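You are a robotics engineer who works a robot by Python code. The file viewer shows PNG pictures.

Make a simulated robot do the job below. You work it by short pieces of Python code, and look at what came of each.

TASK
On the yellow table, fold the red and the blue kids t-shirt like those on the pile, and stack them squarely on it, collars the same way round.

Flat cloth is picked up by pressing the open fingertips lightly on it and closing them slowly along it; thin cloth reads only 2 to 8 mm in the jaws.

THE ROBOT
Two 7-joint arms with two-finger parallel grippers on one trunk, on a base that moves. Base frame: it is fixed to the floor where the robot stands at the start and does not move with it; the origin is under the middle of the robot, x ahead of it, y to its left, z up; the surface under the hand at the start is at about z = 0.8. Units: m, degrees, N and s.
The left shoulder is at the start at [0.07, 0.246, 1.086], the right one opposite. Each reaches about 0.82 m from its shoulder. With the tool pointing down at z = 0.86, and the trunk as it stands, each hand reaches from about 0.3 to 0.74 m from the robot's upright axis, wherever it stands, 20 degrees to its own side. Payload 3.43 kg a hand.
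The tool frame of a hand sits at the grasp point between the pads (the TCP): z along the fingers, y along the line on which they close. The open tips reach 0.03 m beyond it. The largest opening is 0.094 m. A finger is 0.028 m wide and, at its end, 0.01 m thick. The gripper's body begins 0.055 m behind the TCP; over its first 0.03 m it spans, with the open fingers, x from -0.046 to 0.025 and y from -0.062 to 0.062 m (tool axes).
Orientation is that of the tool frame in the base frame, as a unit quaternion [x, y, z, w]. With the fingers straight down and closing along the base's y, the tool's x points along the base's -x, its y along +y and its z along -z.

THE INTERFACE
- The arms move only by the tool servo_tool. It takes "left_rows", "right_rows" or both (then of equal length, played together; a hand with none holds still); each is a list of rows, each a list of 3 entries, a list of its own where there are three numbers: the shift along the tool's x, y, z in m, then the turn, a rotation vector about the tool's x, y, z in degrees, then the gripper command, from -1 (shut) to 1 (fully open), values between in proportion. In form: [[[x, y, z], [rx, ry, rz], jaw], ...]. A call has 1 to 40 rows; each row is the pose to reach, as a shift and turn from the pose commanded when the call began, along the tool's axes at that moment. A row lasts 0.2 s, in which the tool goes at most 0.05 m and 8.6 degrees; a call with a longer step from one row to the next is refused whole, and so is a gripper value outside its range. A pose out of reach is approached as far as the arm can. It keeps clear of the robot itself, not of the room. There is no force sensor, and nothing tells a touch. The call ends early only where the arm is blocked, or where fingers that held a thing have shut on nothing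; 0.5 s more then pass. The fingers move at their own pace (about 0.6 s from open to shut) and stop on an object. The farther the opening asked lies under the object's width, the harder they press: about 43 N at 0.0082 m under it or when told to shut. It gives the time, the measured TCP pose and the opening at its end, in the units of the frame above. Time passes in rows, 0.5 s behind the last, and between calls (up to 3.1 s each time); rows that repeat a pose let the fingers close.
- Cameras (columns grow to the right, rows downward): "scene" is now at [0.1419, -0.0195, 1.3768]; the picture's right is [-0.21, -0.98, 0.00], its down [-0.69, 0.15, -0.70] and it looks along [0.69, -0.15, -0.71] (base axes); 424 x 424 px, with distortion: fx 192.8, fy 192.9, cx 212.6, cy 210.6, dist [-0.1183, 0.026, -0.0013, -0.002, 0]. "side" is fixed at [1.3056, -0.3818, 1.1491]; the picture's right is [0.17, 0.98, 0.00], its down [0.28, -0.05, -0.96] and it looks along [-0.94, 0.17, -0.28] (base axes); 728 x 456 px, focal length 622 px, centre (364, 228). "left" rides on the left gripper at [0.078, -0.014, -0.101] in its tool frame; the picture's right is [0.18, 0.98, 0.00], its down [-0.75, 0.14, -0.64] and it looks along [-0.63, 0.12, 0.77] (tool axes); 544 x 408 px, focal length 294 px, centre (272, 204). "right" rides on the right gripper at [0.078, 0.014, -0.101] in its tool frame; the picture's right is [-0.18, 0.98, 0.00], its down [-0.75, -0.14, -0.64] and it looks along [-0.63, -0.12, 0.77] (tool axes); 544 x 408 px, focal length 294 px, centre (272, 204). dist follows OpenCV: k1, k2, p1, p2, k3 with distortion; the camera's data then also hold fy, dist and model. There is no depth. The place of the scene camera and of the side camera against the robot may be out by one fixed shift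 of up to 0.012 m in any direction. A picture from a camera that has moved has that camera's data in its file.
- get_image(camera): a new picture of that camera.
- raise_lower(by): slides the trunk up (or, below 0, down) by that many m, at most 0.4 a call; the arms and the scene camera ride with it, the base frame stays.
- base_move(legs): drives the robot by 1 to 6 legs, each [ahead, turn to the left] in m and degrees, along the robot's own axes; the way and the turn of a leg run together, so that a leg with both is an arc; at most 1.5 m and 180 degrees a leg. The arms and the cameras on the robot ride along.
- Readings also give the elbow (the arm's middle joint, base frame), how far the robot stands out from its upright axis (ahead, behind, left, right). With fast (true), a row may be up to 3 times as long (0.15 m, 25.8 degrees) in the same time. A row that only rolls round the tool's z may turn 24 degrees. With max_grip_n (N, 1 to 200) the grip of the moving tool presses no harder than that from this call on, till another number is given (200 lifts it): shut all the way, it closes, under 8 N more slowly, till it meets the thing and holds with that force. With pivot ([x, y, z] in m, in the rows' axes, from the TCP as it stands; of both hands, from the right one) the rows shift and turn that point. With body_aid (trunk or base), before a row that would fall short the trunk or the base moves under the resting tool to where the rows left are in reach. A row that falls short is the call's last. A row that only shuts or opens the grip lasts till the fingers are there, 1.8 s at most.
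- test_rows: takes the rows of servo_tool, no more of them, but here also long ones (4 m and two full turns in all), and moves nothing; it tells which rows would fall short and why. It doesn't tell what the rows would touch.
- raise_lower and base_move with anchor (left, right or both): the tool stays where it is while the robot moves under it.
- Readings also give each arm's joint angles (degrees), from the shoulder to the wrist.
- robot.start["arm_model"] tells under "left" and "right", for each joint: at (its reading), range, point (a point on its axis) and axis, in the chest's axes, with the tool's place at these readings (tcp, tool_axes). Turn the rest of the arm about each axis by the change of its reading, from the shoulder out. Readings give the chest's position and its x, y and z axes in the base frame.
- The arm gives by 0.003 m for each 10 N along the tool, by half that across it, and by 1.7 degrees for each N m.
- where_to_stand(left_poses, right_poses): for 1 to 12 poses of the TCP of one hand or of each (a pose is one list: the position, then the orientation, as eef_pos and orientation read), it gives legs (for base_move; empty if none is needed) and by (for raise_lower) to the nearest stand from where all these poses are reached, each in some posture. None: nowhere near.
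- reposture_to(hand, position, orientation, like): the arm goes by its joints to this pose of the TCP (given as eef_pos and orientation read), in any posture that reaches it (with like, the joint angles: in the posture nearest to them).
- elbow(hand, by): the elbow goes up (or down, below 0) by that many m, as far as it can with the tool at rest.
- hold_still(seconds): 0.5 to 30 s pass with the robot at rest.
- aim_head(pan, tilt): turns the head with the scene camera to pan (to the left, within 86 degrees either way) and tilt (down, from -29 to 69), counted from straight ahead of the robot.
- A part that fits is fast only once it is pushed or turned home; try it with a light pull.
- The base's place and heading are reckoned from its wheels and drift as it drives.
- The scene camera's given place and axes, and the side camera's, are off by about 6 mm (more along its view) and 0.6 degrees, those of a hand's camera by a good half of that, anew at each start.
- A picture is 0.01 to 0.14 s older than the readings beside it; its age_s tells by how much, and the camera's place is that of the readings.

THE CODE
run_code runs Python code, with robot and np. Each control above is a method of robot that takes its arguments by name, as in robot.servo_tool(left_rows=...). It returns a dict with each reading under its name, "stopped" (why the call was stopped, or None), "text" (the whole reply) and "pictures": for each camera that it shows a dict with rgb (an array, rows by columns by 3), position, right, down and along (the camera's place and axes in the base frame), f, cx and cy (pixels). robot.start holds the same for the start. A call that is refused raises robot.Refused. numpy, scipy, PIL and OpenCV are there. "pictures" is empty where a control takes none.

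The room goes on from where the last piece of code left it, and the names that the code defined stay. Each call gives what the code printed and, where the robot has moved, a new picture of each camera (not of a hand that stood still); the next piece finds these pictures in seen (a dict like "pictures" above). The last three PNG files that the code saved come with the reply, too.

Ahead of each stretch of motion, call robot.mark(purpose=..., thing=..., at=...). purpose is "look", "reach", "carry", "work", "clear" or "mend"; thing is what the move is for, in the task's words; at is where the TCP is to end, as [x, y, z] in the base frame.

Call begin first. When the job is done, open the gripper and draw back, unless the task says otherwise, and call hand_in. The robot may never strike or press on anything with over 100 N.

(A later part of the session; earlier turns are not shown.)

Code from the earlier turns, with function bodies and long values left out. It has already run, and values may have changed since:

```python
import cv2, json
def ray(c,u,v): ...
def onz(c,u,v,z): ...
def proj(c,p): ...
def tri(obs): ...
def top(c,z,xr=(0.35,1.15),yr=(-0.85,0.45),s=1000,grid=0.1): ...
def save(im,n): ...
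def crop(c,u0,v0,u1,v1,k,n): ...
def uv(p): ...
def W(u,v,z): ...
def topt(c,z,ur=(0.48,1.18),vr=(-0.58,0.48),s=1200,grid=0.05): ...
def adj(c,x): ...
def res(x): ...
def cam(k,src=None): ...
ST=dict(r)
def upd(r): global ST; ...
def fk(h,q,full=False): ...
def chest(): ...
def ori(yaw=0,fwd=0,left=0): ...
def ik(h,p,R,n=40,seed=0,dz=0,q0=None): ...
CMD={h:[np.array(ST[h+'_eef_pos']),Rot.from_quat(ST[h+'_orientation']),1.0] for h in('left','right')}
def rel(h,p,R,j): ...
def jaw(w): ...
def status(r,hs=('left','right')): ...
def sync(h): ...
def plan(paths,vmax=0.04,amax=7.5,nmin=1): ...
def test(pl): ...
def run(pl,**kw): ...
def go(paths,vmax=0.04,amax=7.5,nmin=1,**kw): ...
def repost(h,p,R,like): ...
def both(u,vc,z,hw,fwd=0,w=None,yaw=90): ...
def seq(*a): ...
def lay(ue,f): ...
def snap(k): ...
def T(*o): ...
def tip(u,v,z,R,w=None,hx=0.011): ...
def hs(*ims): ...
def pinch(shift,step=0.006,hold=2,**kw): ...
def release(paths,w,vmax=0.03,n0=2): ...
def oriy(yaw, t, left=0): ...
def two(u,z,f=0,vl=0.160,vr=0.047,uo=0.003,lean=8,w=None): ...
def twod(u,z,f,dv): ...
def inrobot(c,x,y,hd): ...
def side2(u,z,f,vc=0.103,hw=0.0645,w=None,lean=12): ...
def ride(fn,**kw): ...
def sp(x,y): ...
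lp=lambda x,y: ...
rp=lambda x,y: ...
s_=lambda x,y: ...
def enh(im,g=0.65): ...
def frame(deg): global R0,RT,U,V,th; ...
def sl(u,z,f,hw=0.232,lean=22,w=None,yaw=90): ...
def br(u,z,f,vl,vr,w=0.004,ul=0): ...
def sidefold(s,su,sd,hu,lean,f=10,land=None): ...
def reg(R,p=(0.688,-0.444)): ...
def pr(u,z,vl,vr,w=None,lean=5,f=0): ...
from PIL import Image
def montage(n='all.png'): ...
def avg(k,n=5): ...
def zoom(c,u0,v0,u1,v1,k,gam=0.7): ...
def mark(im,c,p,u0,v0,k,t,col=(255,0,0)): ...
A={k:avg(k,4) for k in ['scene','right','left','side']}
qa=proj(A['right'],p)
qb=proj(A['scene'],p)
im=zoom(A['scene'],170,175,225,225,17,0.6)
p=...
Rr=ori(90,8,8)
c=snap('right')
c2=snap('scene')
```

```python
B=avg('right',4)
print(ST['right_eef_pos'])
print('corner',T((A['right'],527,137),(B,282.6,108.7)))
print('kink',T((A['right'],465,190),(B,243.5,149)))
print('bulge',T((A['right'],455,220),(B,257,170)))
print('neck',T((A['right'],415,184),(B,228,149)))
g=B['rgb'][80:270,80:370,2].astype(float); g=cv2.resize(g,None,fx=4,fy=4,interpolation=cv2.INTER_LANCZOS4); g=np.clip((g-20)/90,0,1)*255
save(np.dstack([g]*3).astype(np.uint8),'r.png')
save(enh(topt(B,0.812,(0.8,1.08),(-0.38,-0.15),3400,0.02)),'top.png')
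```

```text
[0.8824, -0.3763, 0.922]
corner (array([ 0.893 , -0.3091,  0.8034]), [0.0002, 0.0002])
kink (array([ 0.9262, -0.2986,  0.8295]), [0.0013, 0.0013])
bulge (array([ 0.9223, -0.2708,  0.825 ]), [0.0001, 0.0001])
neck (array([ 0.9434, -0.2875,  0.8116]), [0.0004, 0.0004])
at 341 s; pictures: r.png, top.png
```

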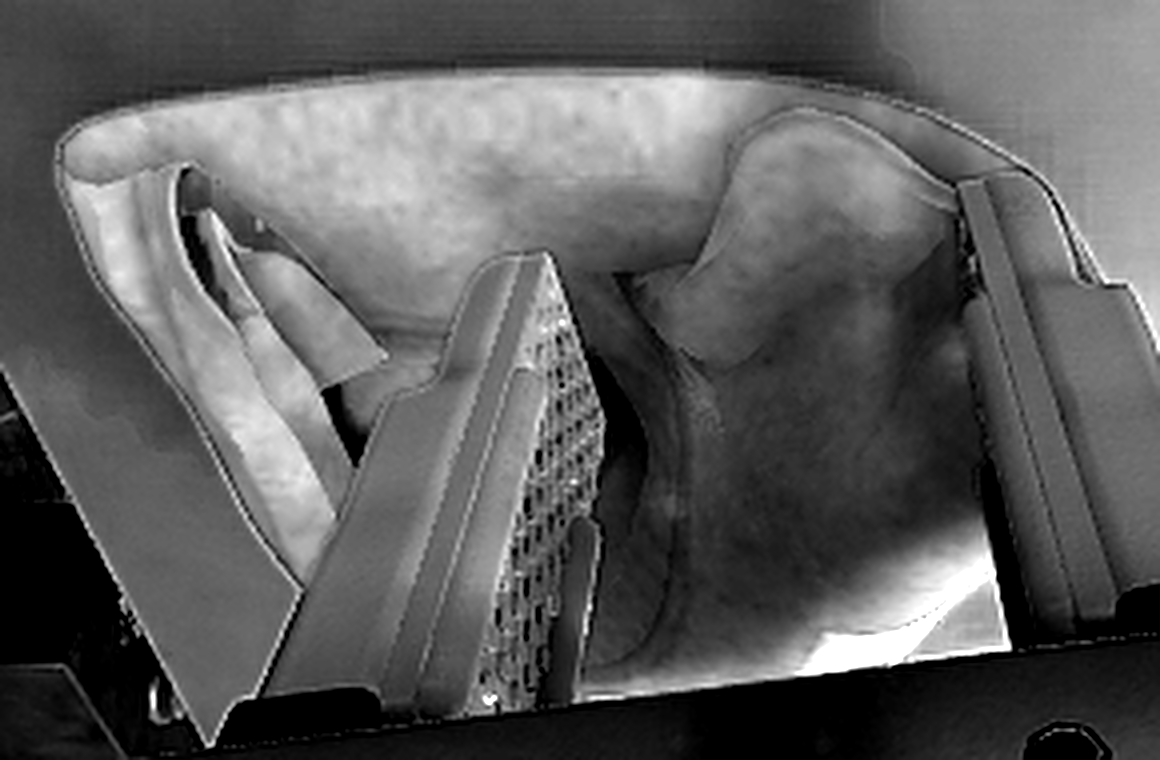

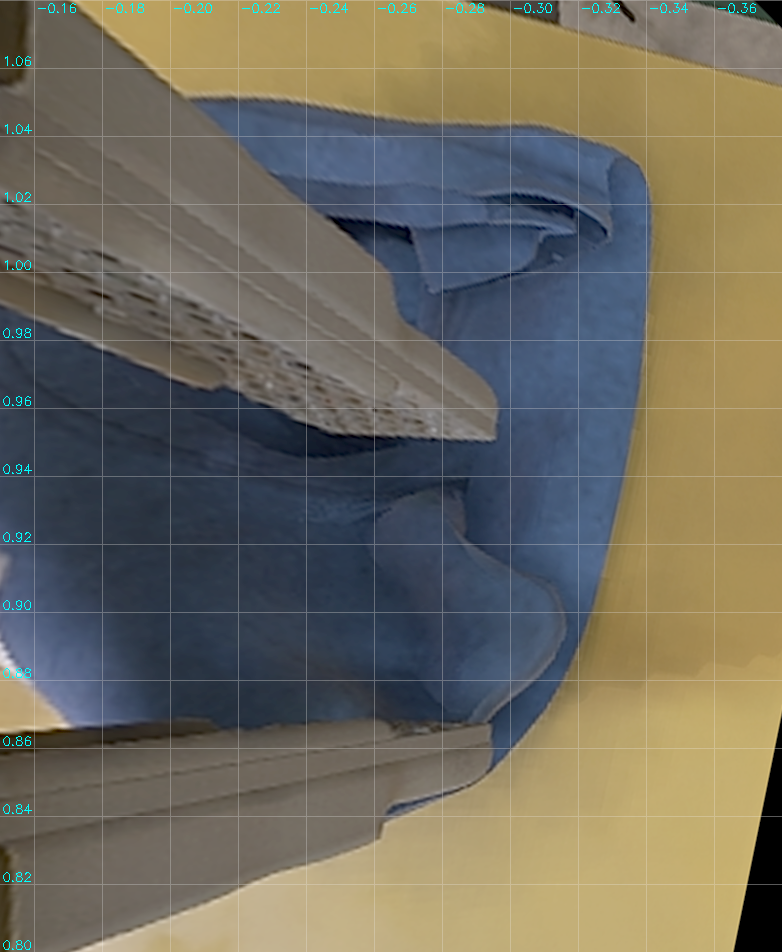

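```python
robot.mark(purpose="mend",thing="blue t-shirt",at=list(map(float,W(0.921,-0.295,0.842))))
Rr=ori(90,0,8)
r=go({'right':[tip(0.918,-0.3,0.85,Rr,0.044),tip(0.921,-0.292,0.81,Rr,0.044)]},vmax=0.025)
r=pinch({'right':(0,0,0)},step=0.007)
```

```text
4 rows: every row is in reach
t 341.9 stopped None chest [ 0.3341 -0.2483  1.1937] head -2.6
  left [ 1.0133 -0.181   0.8513] cmd [ 1.0159 -0.1788  0.8509] dang 0.2 w 0.0059 [78.3, -0.8, 76.4, 25.4, -58.0, -74.2, -44.7] elb [ 0.6863 -0.0359  1.128 ]
  right [ 0.9194 -0.2982  0.8414] cmd [ 0.921  -0.2962  0.8412] dang 0.7 w 0.0444 [91.8, 8.8, 54.2, 60.8, -44.7, -65.0, -29.7] elb [ 0.6941 -0.516   1.185 ]
t 349.2 stopped None chest [ 0.3343 -0.2483  1.1936] head -2.6
  left [ 1.0134 -0.1811  0.851 ] cmd [ 1.0159 -0.1788  0.8509] dang 0.2 w 0.0059 [78.3, -0.8, 76.4, 25.4, -58.0, -74.2, -44.7] elb [ 0.6863 -0.0359  1.128 ]
  right [ 0.9191 -0.2985  0.8415] cmd [ 0.921  -0.2962  0.8412] dang 0.8 w 0.0041 [91.8, 8.9, 54.2, 60.8, -44.6, -65.1, -29.8] elb [ 0.6941 -0.516   1.185 ]
at 349 s; pictures: scene, right, side
```

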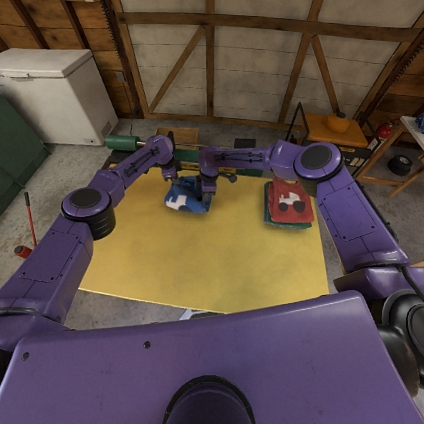

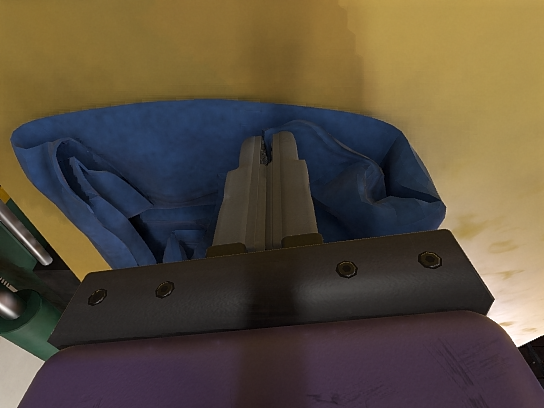

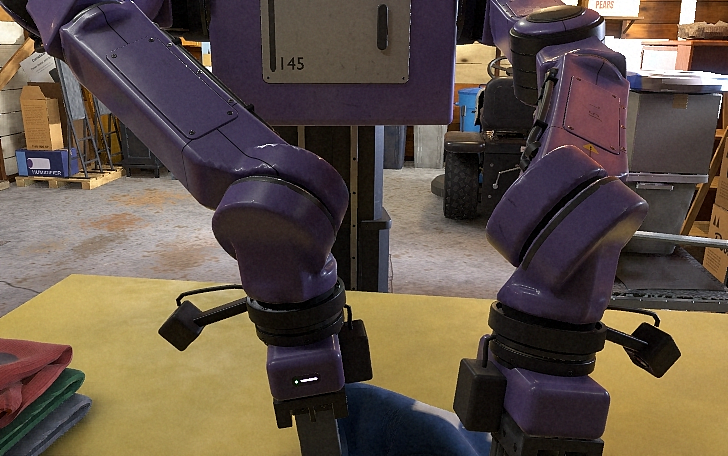

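```python
robot.mark(purpose="mend",thing="blue t-shirt",at=list(map(float,W(1.0,-0.32,0.88))))
r=go({'right':[tip(0.935,-0.305,0.845,ori(97,1,8)),tip(0.97,-0.32,0.858,ori(106,5,8)),tip(1.0,-0.322,0.852,ori(112,8,8))]},vmax=0.02)
c2=snap('scene'); save(zoom(c2,150,160,230,230,12,0.6),'sc.png')
c=snap('right'); save(zoom(c,100,0,544,300,2.3,0.6),'r.png')
```

```text
6 rows: every row is in reach
t 351.0 stopped None chest [ 0.3343 -0.2483  1.1936] head -2.6
  left [ 1.0135 -0.1811  0.8511] cmd [ 1.0159 -0.1788  0.8509] dang 0.2 w 0.0059 [78.3, -0.8, 76.4, 25.4, -58.0, -74.1, -44.7] elb [ 0.6863 -0.0359  1.128 ]
  right [ 0.9938 -0.3284  0.8817] cmd [ 0.9959 -0.3262  0.8823] dang 0.8 w 0.0041 [90.6, 7.8, 58.9, 47.1, -46.6, -67.9, -60.2] elb [ 0.6938 -0.5091  1.182 ]
at 351 s; pictures: scene, right, side, sc.png, r.png
```

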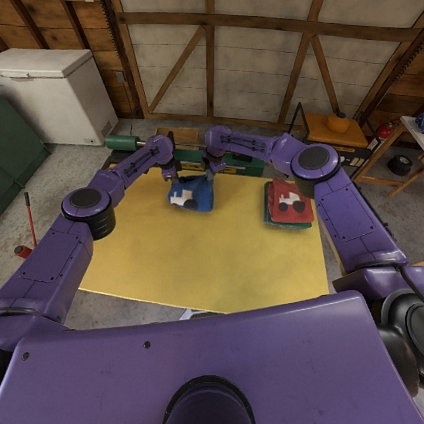

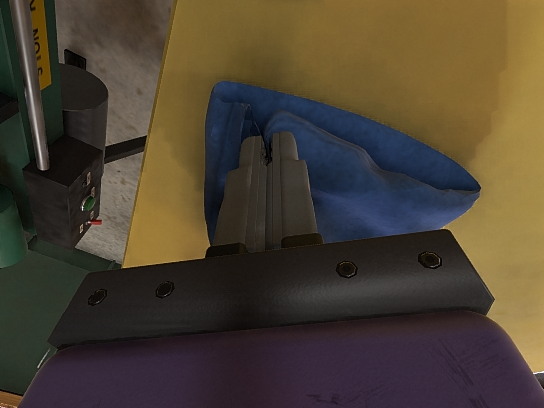

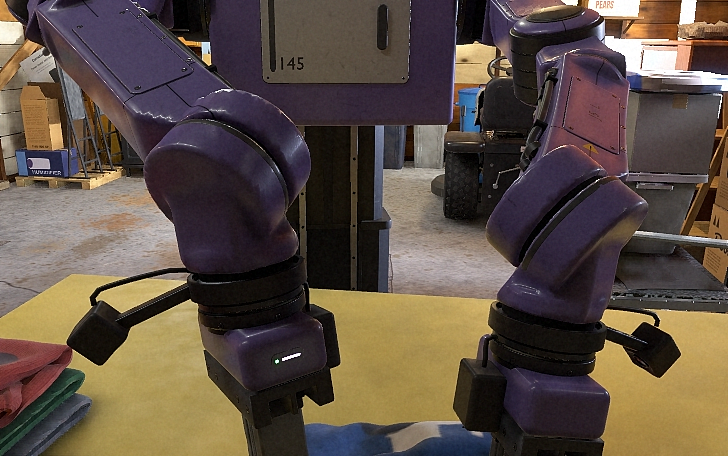

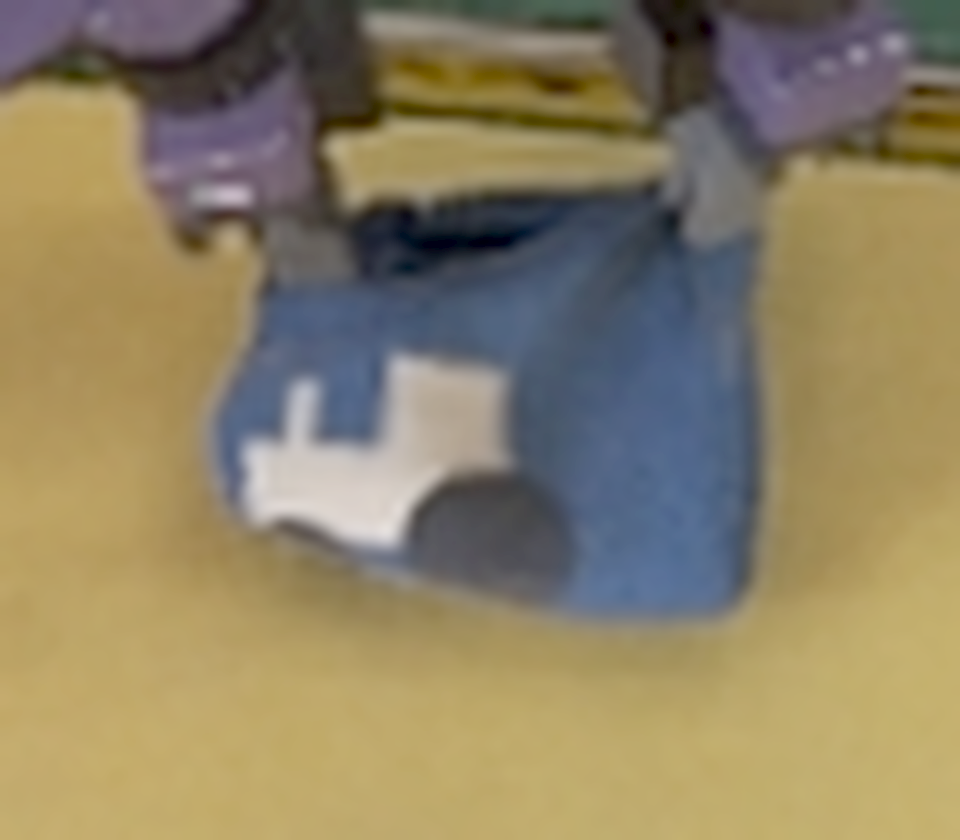

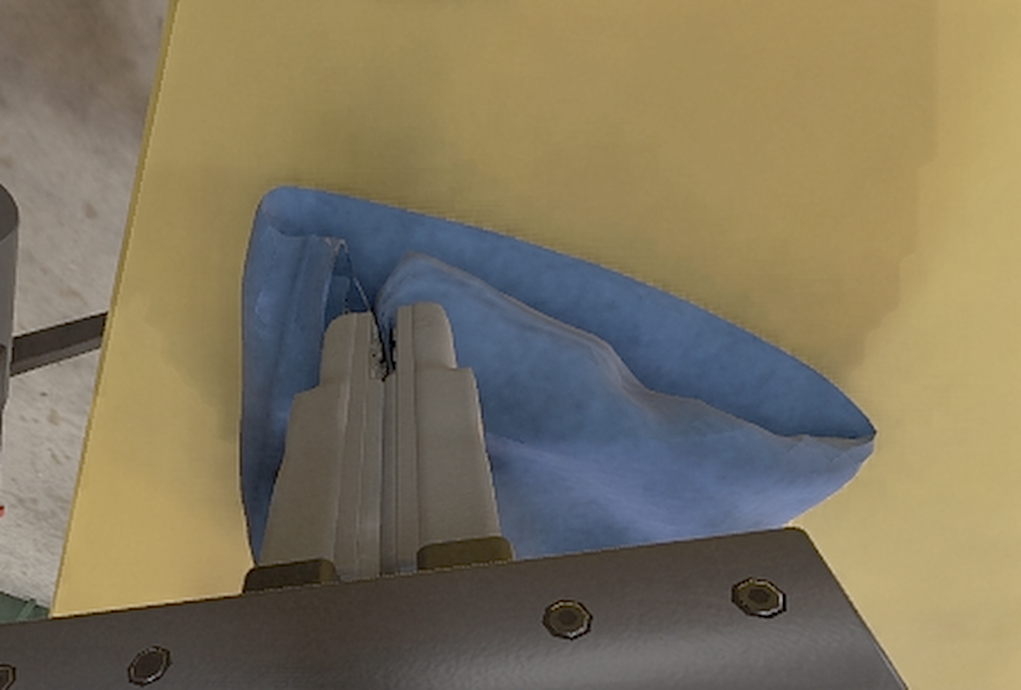

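```python
robot.mark(purpose="mend",thing="blue t-shirt",at=list(map(float,W(1.018,-0.322,0.875))))
r=go({'right':[tip(1.025,-0.321,0.842,ori(106,11,8)),tip(1.034,-0.319,0.822,ori(100,12,8))]},vmax=0.02)
r=release({'right':[tip(1.03,-0.321,0.842,ori(95,10,8),0.03),tip(1.021,-0.322,0.85,ori(90,8,8),0.066)]},0.02,vmax=0.02)
c2=snap('scene'); save(zoom(c2,150,160,230,230,12,0.6),'sc.png')
c=snap('right'); save(zoom(c,100,0,544,300,2.3,0.6),'r.png'); save(enh(topt(c,0.815,(0.82,1.1),(-0.38,-0.15),3400,0.02)),'top.png')
```

```text
3 rows: every row is in reach
t 352.3 stopped None chest [ 0.3343 -0.2484  1.1936] head -2.6
  left [ 1.0134 -0.1812  0.8511] cmd [ 1.0159 -0.1788  0.8509] dang 0.2 w 0.0059 [78.2, -0.8, 76.4, 25.4, -58.0, -74.1, -44.7] elb [ 0.6863 -0.0359  1.128 ]
  right [ 1.026  -0.3266  0.8517] cmd [ 1.0278 -0.3232  0.8521] dang 0.8 w 0.0041 [82.2, -1.9, 58.7, 25.6, -44.5, -66.0, -58.6] elb [ 0.6876 -0.4603  1.139 ]
4 rows: every row is in reach
t 354.5 stopped None chest [ 0.3343 -0.2485  1.1936] head -2.6
  left [ 1.0133 -0.1812  0.851 ] cmd [ 1.0159 -0.1788  0.8509] dang 0.2 w 0.0059 [78.2, -0.8, 76.4, 25.4, -58.0, -74.1, -44.7] elb [ 0.6863 -0.0359  1.128 ]
  right [ 1.0159 -0.3287  0.8804] cmd [ 1.0169 -0.3262  0.8809] dang 0.6 w 0.0659 [87.1, 1.2, 58.0, 32.2, -40.4, -71.2, -44.7] elb [ 0.6923 -0.4761  1.163 ]
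at 355 s; pictures: scene, right, side, sc.png, r.png, top.png
```

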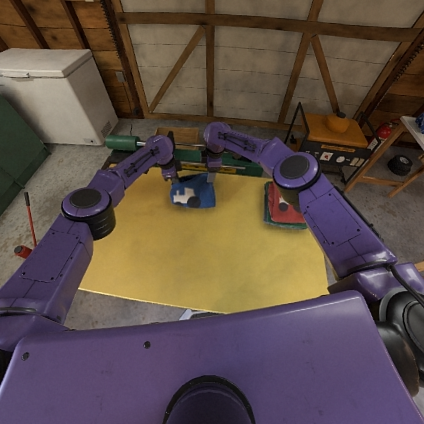

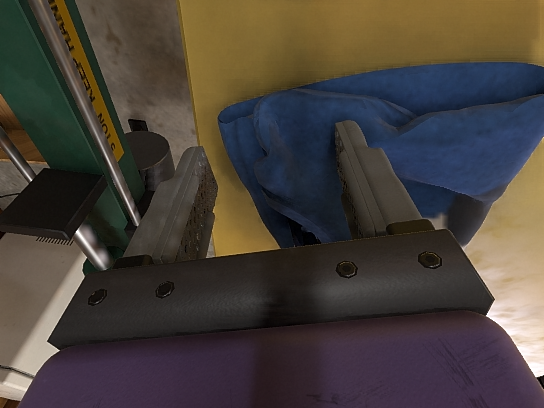

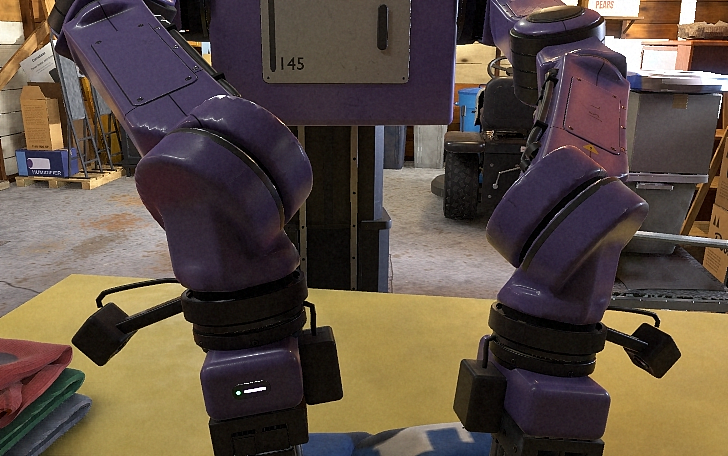

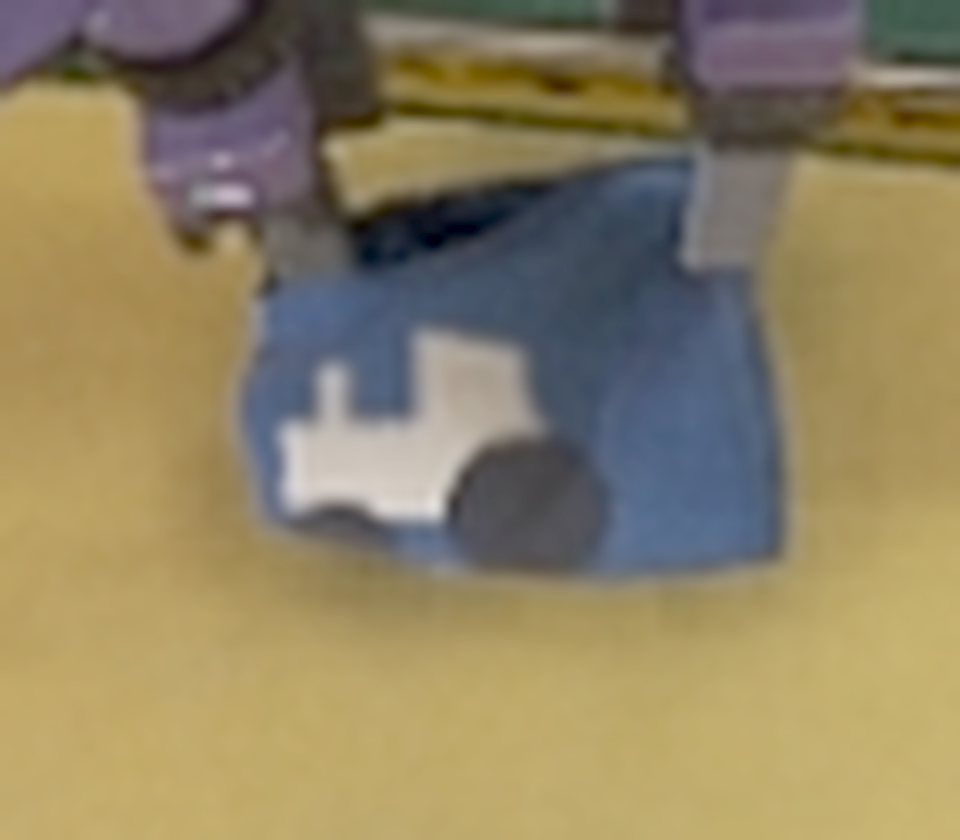

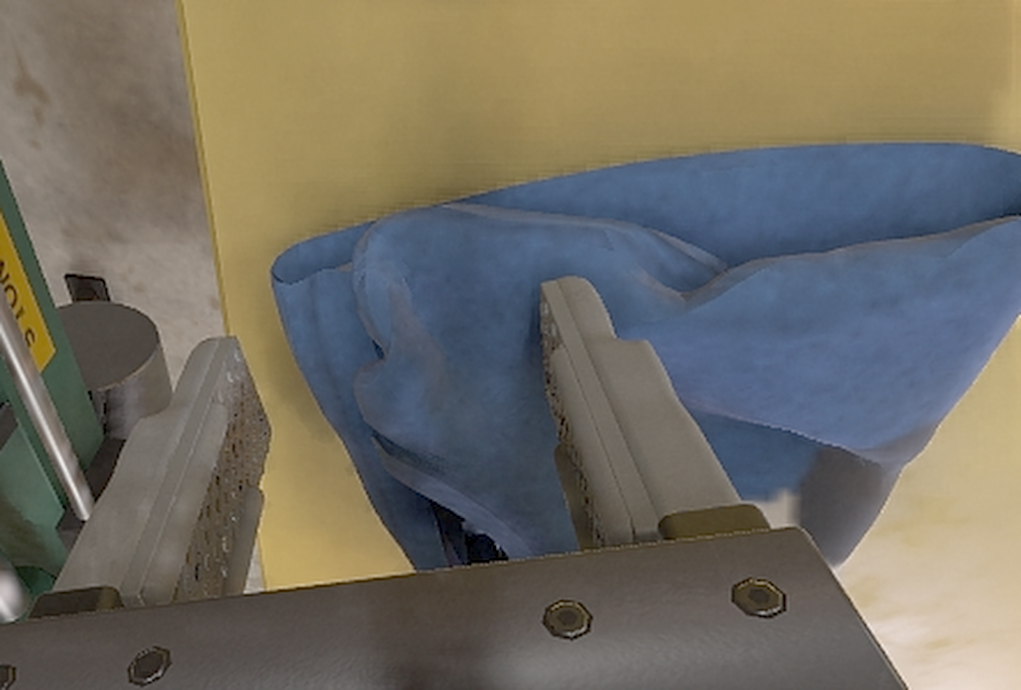

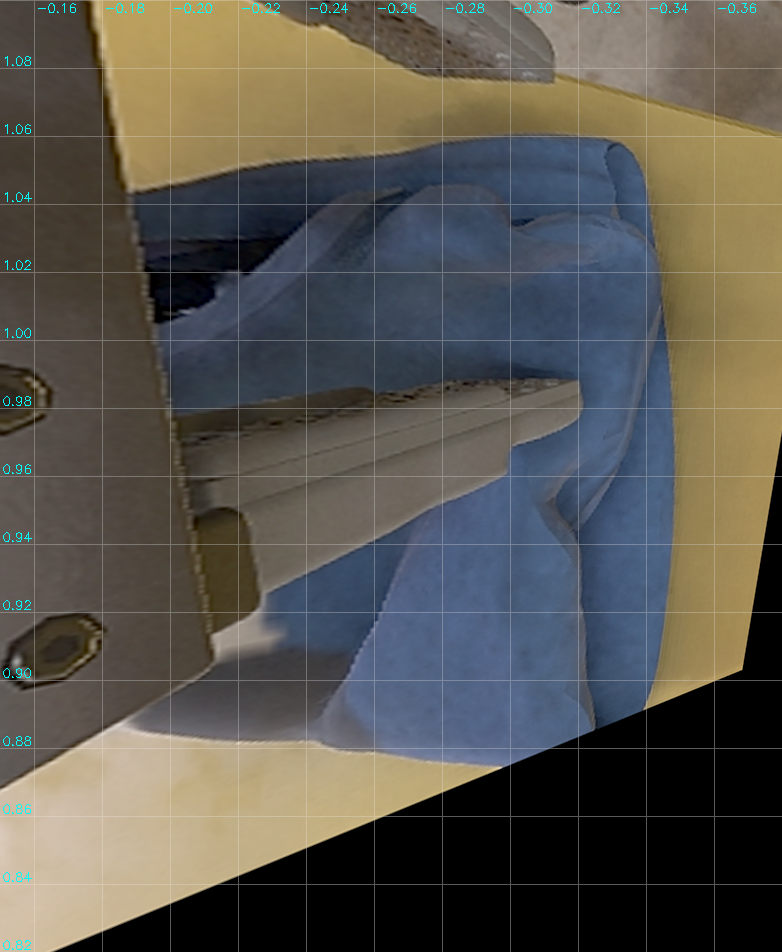

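```python
print(r['text'][:1500])
for f,u in [(-4,1.022),(0,1.022),(2,1.022),(4,1.022),(0,1.01),(-4,1.0),(-4,0.98)]:
    pl=plan({'right':[tip(u,-0.322,0.805,ori(90,f,8),0.078)]},vmax=0.02)
    t=robot.test_rows(right_rows=[rel('right',*x) for x in pl['right']]); print(f,u,t['text'][:400])
```

```text
time_s: 354.5
left_eef_pos: [1.004, -0.227, 0.851]
left_orientation: [0.723, 0.684, -0.003, 0.1]
left_width: 0.0059
left_joint angles: [78.2, -0.8, 76.4, 25.4, -58.0, -74.1, -44.7]
left_elbow: [0.684, -0.067, 1.128]
right_eef_pos: [0.9999, -0.3744, 0.8804]
right_orientation: [-0.689, 0.719, -0.005, 0.095]
right_width: 0.0659
right_joint angles: [87.1, 1.2, 58.0, 32.2, -40.4, -71.2, -44.7]
right_elbow: [0.67, -0.507, 1.163]
right joints allow a turn about the tool's z of: [230.0, -130.0]
trunk travel left (down, up): [-0.775, 0.065]
robot x, y, heading: [0.3241, -0.2635, -2.6]
stands out: [0.73, 0.27, 0.31, 0.31]
chest position: [0.3227, -0.2634, 1.1936]
chest axes: [[0.9989, -0.0479, 0.0001], [0.0479, 0.9989, 0.0002], [-0.0001, -0.0002, 1.0]]
head pan, tilt: [-7.9, 57.9]
-4 1.022 right hand would fall short: row 1, 2, 3 (row 1: the arm is stretched; short by 0.006 m and 1.0 degrees; no clear posture reaches the last pose from here; it does with the base 0.1 m ahead and 0.0 to the left; with body_aid the robot looks for a place from which the rows are in reach)
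0 1.022 right hand would fall short: row 2, 3 (row 2: the arm is stretched; short by 0.015 m and 3.0 degrees; no clear posture reaches the last pose from here; it does with the base 0.1 m ahead and 0.0 to the left; it does with the tool turned by [-2.0, -30.0, -4.0] degrees about the base axes; with body_aid the robot looks for a place from which the rows are in reach)
2 1.022 right hand would fall short: row 2, 3 (row 2: the arm is stretched; short by 0.014 m and 2.0 degrees; the last pose is in reach with the trunk moved by -0.15 m; with body_aid the robot looks for a place from which the rows are in reach)
4 1.022 right hand would fall short: row 2, 3 (row 2: the arm is stretched; short by 0.01 m and 1.0 degrees; the last pose is in reach with the trunk moved by -0.1 m; with body_aid the robot looks for a place from which the rows are in reach)
0 1.01 right hand would fall short: row 2, 3 (row 2: the arm is stretched; short by 0.011 m and 2.0 degrees; the last pose is in reach with the trunk moved by -0.1 m; with body_aid the robot looks for a place from which the rows are in reach)
-4 1.0 right hand would fall short: row 2, 3 (row 2: the arm is stretched; short by 0.016 m and 4.0 degrees; the last pose is in reach with the trunk moved by -0.15 m; with body_aid the robot looks for a place from which the rows are in reach)
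-4 0.98 right hand would fall short: row 3 (row 3: the arm is stretched; short by 0.008 m and 2.0 degrees; the last pose is in reach with the trunk moved by -0.05 m; with body_aid the robot looks for a place from which the rows are in reach)
at 355 s; pictures: scene, side
```

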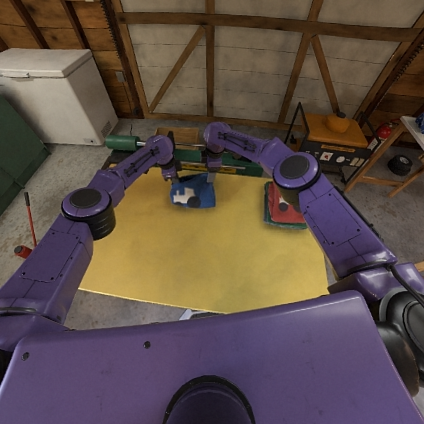

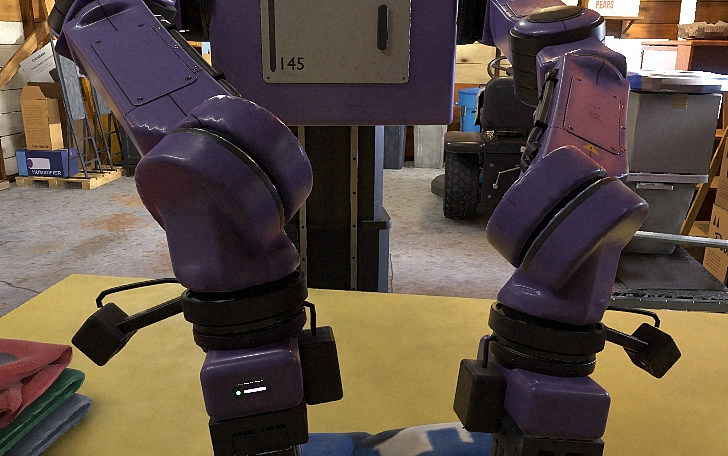

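```python
s0=robot.start['pictures']
im=Image.new('RGB',(1456,456+636))
im.paste(Image.fromarray(s0['side']['rgb']),(0,0)); cN=snap('side'); im.paste(Image.fromarray(cN['rgb']),(728,0))
im.paste(Image.fromarray(s0['scene']['rgb']).resize((636,636)),(0,456))
cS=snap('scene'); im.paste(Image.fromarray(zoom(cS,140,280,260,360,6,0.6)),(700,456))
im.save('all.png')
print(robot.start['text'][:1200] if 'text' in robot.start else robot.start.keys())
```

```text
time_s: 0.0
left_eef_pos: [0.3554, 0.0538, 1.1184]
left_orientation: [0.0, 1.0, 0.0, 0.002]
left_width: 0.094
left_joint angles: [144.0, 30.0, 73.7, 109.7, 103.0, 107.2, -142.1]
left_elbow: [0.232, 0.366, 1.296]
right_eef_pos: [0.4305, -0.3406, 1.0805]
right_orientation: [-0.001, 1.0, -0.001, 0.003]
right_width: 0.094
right_joint angles: [169.6, -15.4, -26.0, 108.4, 43.3, -82.5, -7.5]
right_elbow: [0.147, -0.182, 1.359]
trunk travel left (down, up): [-0.666, 0.174]
robot x, y, heading: [-0.0016, 0.0025, 0.0]
stands out: [0.48, 0.27, 0.43, 0.4]
chest position: [0.0001, -0.0, 1.0861]
chest axes: [[1.0, 0.0, -0.0001], [0.0, 1.0, 0.0], [0.0001, 0.0, 1.0]]
head pan, tilt: [-12.0, 45.2]
at 355 s; pictures: all.png
```

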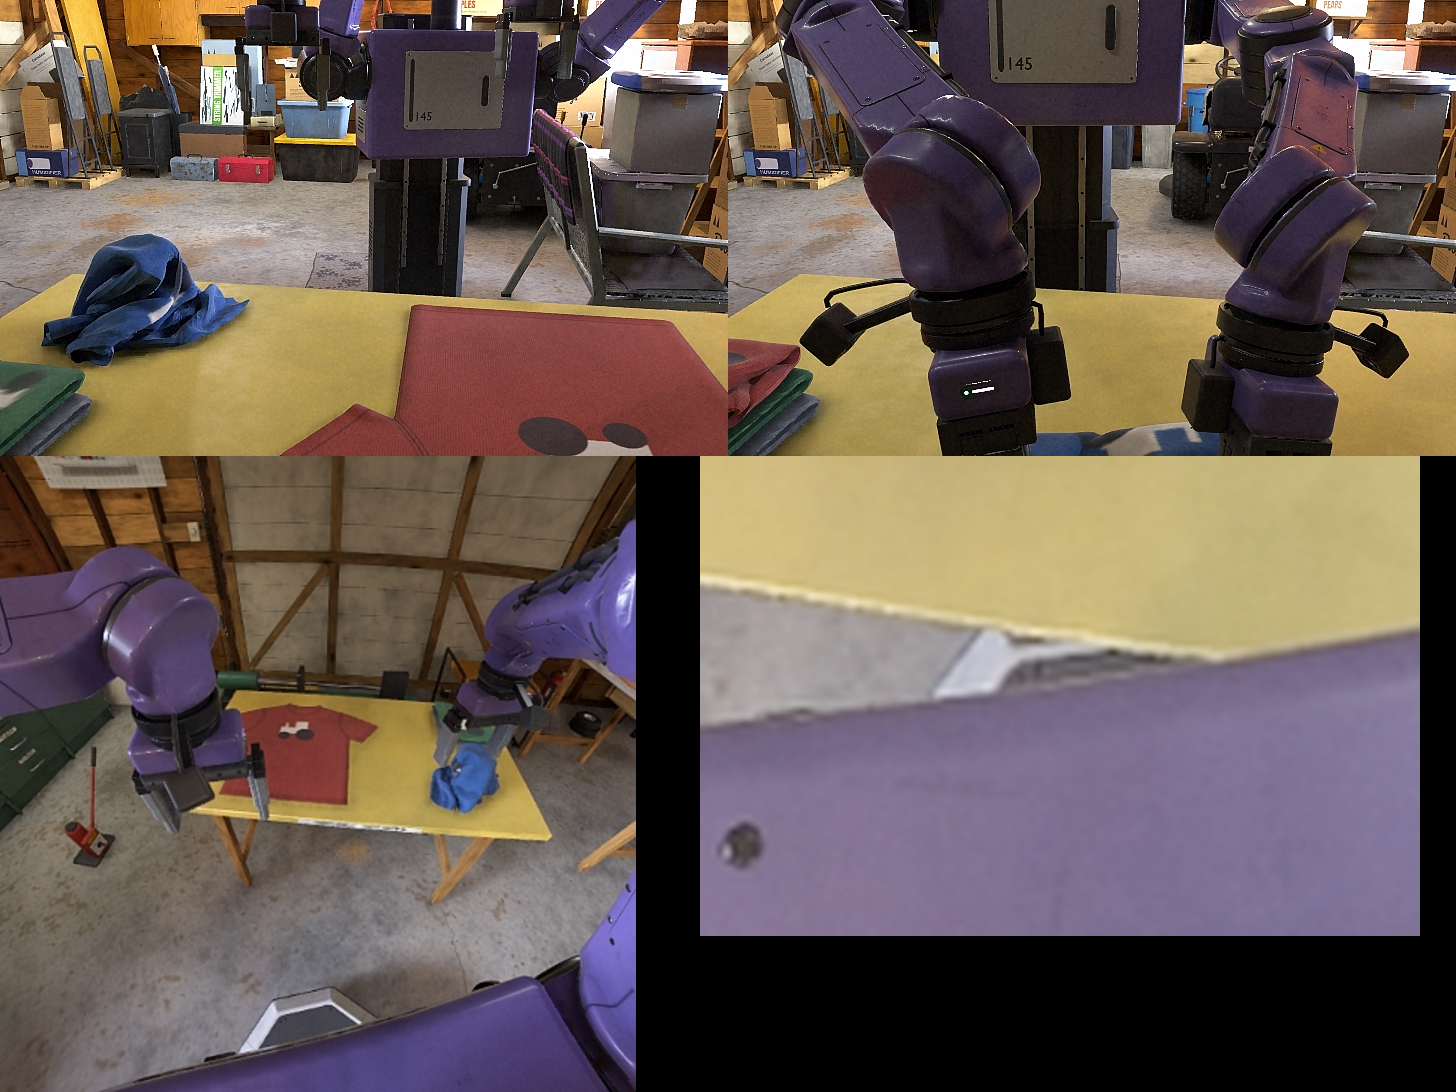

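```python
c0=cam('scene',s0)
for nm,(x,y),z in [('Rfoot',(433,902),0),('Lfoot',(249,884),0),('Rtop',(487,840),0.75),('Ltop',(218,818),0.75),('noseL',(275,993),0.25),('noseR',(333,987),0.25),('nose l2',(242,1050),0.25),('nose r2',(374,1022),0.25),('wheelR',(485,983),0.2),('wheelL',(218,1056),0.2)]:
    p=onz(c0,x/1.5,(y-456)/1.5,z); print(nm,p,'F2',uv(p))
```

```text
Rfoot [ 0.4943 -0.6698  0.    ] F2 [ 0.5242 -0.6467  0.    ]
Lfoot [0.7713 0.1816 0.    ] F2 [0.7622 0.2164 0.    ]
Rtop [ 0.4093 -0.5303  0.75  ] F2 [ 0.4329 -0.5112  0.75  ]
Ltop [0.6227 0.1428 0.75  ] F2 [0.6156 0.1709 0.75  ]
noseL [0.2606 0.0855 0.25  ] F2 [0.2564 0.0972 0.25  ]
noseR [ 0.2397 -0.1029  0.25  ] F2 [ 0.2442 -0.0919  0.25  ]
nose l2 [0.1297 0.1997 0.25  ] F2 [0.1205 0.2054 0.25  ]
nose r2 [ 0.1164 -0.205   0.25  ] F2 [ 0.1256 -0.1995  0.25  ]
wheelR [ 0.1227 -0.6328  0.2   ] F2 [ 0.1513 -0.6266  0.2   ]
wheelL [0.1278 0.283  0.2   ] F2 [0.1148 0.2885 0.2   ]
at 355 s; pictures: none, as the robot has not moved
```

```python
robot.mark(purpose="mend",thing="blue t-shirt",at=list(map(float,CMD['right'][0])))
r=ride(robot.base_move,legs=[[0.07,0]],anchor='both')
print(r['text'][:300])
pl=plan({'right':[tip(1.022,-0.322,0.805,ori(90,-4,8),0.078)]},vmax=0.02); test(pl)
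c=snap('right'); save(enh(topt(c,0.81,(0.82,1.1),(-0.38,-0.15),3400,0.02)),'top.png')
```

```text
t 356.9 stopped None chest [ 0.4035 -0.2483  1.1968] head -2.6
  left [ 1.0129 -0.1805  0.8515] cmd [ 1.0155 -0.1781  0.8514] dang 0.2 w 0.0059 [83.1, 18.1, 72.6, 65.5, -69.9, -68.2, -23.4] elb [0.756  0.0604 1.154 ]
  right [ 1.0147 -0.3288  0.8811] cmd [ 1.0157 -0.3263  0.8816] dang 0.6 w 0.0659 [97.5, 15.0, 53.7, 68.4, -53.0, -59.4, -28.8] elb [ 0.7596 -0.5471  1.216 ]
time_s: 356.9
left_eef_pos: [1.0037, -0.2263, 0.8515]
left_orientation: [0.722, 0.684, -0.003, 0.1]
left_width: 0.0059
left_joint angles: [83.1, 18.1, 72.6, 65.5, -69.9, -68.2, -23.4]
left_elbow: [0.758, 0.026, 1.154]
right_eef_pos: [0.9987, -0.3745, 0.8811]
right_orientation: [-0.69, 0.718, -0.005,
3 rows: every row is in reach
at 357 s; pictures: scene, side, top.png
```

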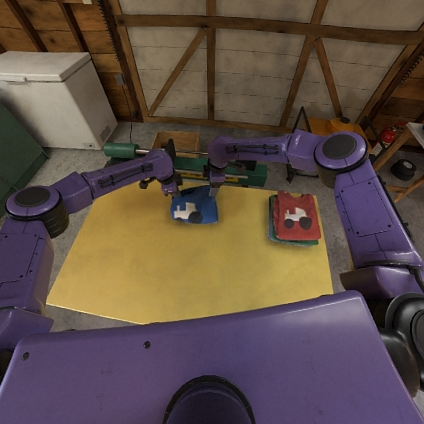

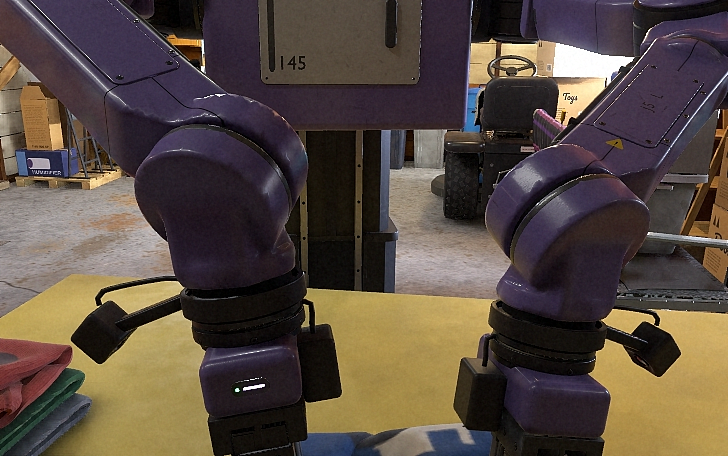

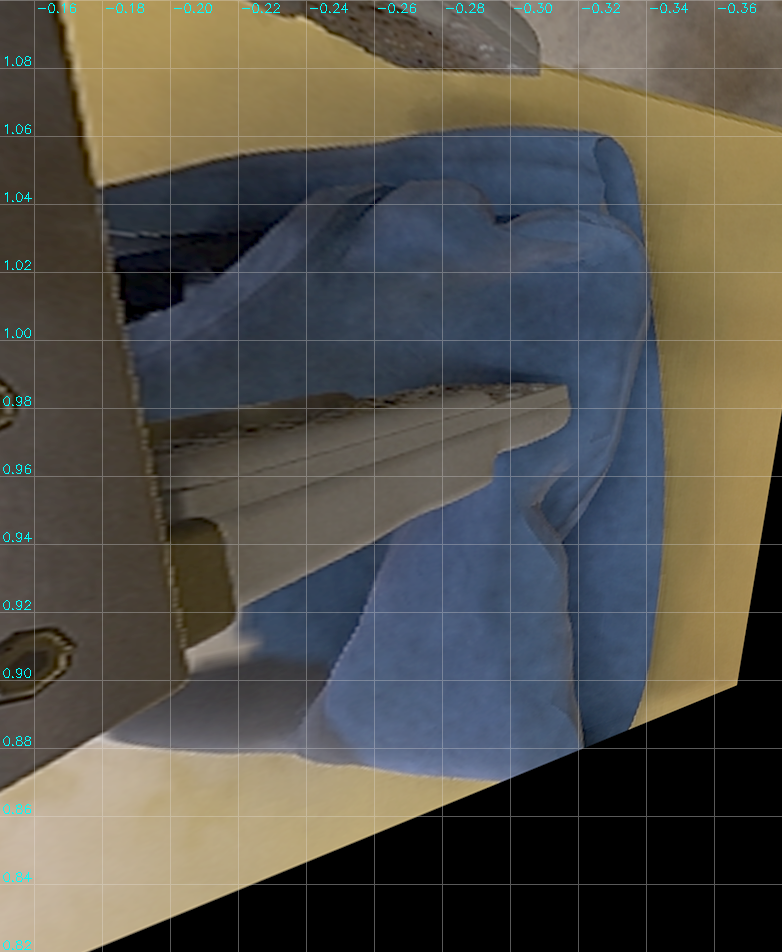

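```python
B2=avg('right',4); S2=avg('scene',4)
im=zoom(S2,160,170,230,235,13,0.6)
for nm,(px,py),col in [('p',(256,168),(255,0,0)),('c',(262,100),(0,255,0)),('h',(221,120),(255,255,0)),('k',(266,153),(0,255,255))]:
    for z in [0.81,0.83,0.85]:
        p=onz(B2,px,py,z); print(nm,uv(p))
        mark(im,S2,p,160,170,13,nm+'%.2f'%z,col)
save(im,'sc.png')
save(topt(S2,0.83,(0.8,1.1),(-0.4,-0.1),2800),'top.png')
g=B2['rgb'][60:260,190:400,2].astype(float); g=cv2.resize(g,None,fx=4.5,fy=4.5,interpolation=cv2.INTER_LANCZOS4); g=np.clip((g-20)/100,0,1)*255
save(np.dstack([g]*3).astype(np.uint8),'r.png')
```

```text
p [ 1.0444 -0.2848  0.81  ]
p [ 1.0373 -0.3018  0.83  ]
p [ 1.0303 -0.3189  0.85  ]
c [ 1.0285 -0.3369  0.81  ]
c [ 1.0234 -0.3474  0.83  ]
c [ 1.0184 -0.358   0.85  ]
h [ 1.0577 -0.3267  0.81  ]
h [ 1.049  -0.3386  0.83  ]
h [ 1.0403 -0.3504  0.85  ]
k [ 1.0341 -0.2977  0.81  ]
k [ 1.0284 -0.3131  0.83  ]
k [ 1.0226 -0.3286  0.85  ]
at 357 s; pictures: sc.png, top.png, r.png
```

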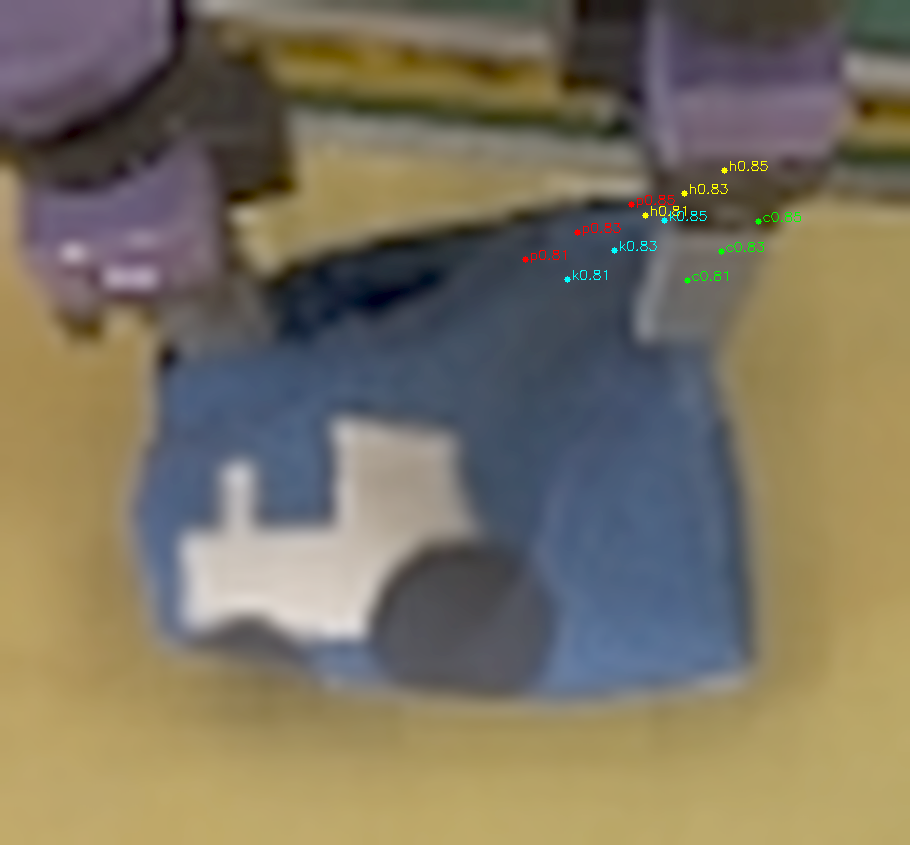

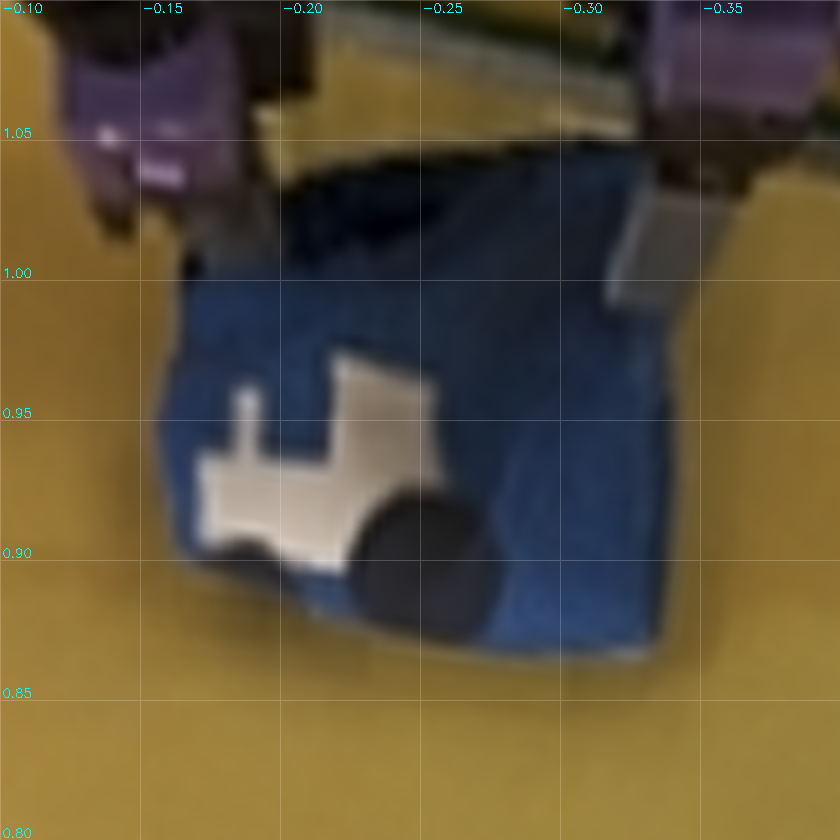

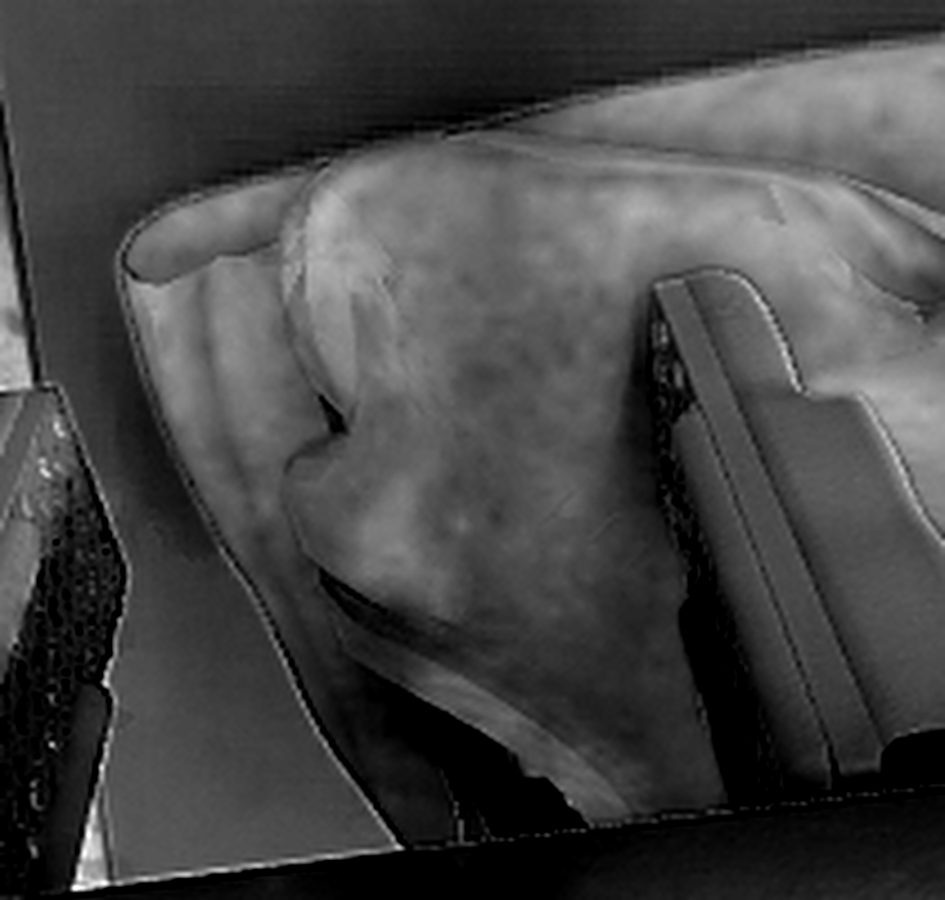

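```python
robot.mark(purpose="mend",thing="blue t-shirt",at=list(map(float,W(1.03,-0.325,0.835))))
Rr=ori(90,-7,8)
r=go({'right':[tip(1.029,-0.321,0.838,ori(90,-3,8),0.072),tip(1.03,-0.321,0.82,Rr,0.07),tip(1.037,-0.321,0.811,Rr,0.056),tip(1.042,-0.321,0.8025,Rr,0.046)]},vmax=0.008,amax=5)
c=snap('right'); save(zoom(c,100,0,544,300,2.3,0.6),'r.png')
```

```text
8 rows: right hand would fall short: row 7, 8 (row 7: the arm is stretched; short by 0.005 m and 0.0 degrees; the last pose is in reach with the trunk moved by -0.05 m; with body_aid the robot looks for a place from which the rows are in reach)
Traceback (most recent call last):
  File "code113", line 3, in <module>
    r=go({'right':[tip(1.029,-0.321,0.838,ori(90,-3,8),0.072),tip(1.03,-0.321,0.82,Rr,0.07),tip(1.037,-0.321,0.811,Rr,0.056),tip(1.042,-0.321,0.8025,Rr,0.046)]},vmax=0.008,amax=5)
  File "code11", line 47, in go
    if not test(pl): raise RuntimeError('not reachable')
                     ^^^^^^^^^^^^^^^^^^^^^^^^^^^^^^^^^^^
RuntimeError: not reachable
at 357 s; pictures: scene, side
```

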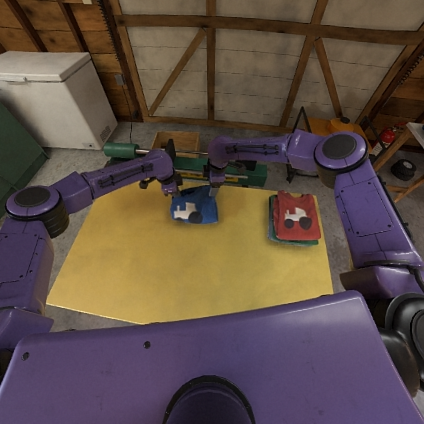

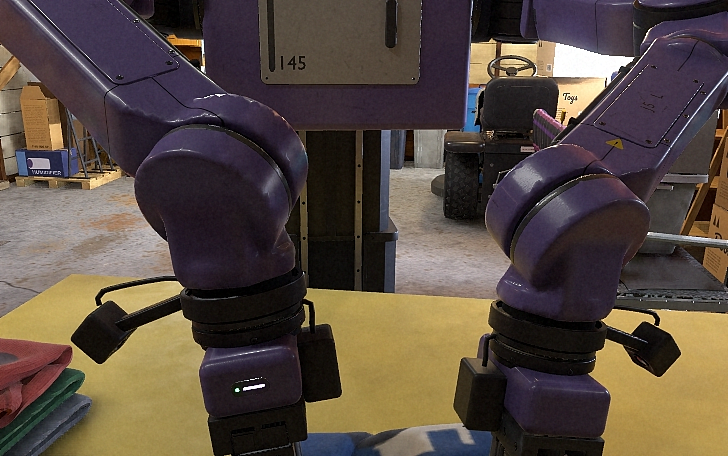

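```python
Rr=ori(90,-4,9)
r=go({'right':[tip(1.029,-0.321,0.838,ori(90,0,8),0.072),tip(1.03,-0.321,0.82,Rr,0.07),tip(1.036,-0.321,0.811,Rr,0.058),tip(1.041,-0.321,0.803,Rr,0.048)]},vmax=0.008,amax=5)
c=snap('right'); save(zoom(c,100,0,544,300,2.3,0.6),'r.png')
```

```text
8 rows: every row is in reach
t 359.3 stopped None chest [ 0.4036 -0.248   1.1967] head -2.6
  left [ 1.0128 -0.1806  0.8512] cmd [ 1.0155 -0.1781  0.8514] dang 0.2 w 0.0059 [83.0, 18.0, 72.6, 65.4, -69.8, -68.2, -23.5] elb [0.756  0.0604 1.154 ]
  right [ 1.0422 -0.3285  0.8356] cmd [ 1.0431 -0.3257  0.8343] dang 0.7 w 0.0488 [79.0, -2.8, 61.4, 21.4, -32.9, -83.8, -45.7] elb [ 0.7534 -0.4553  1.1281]
at 359 s; pictures: scene, right, side, r.png
```

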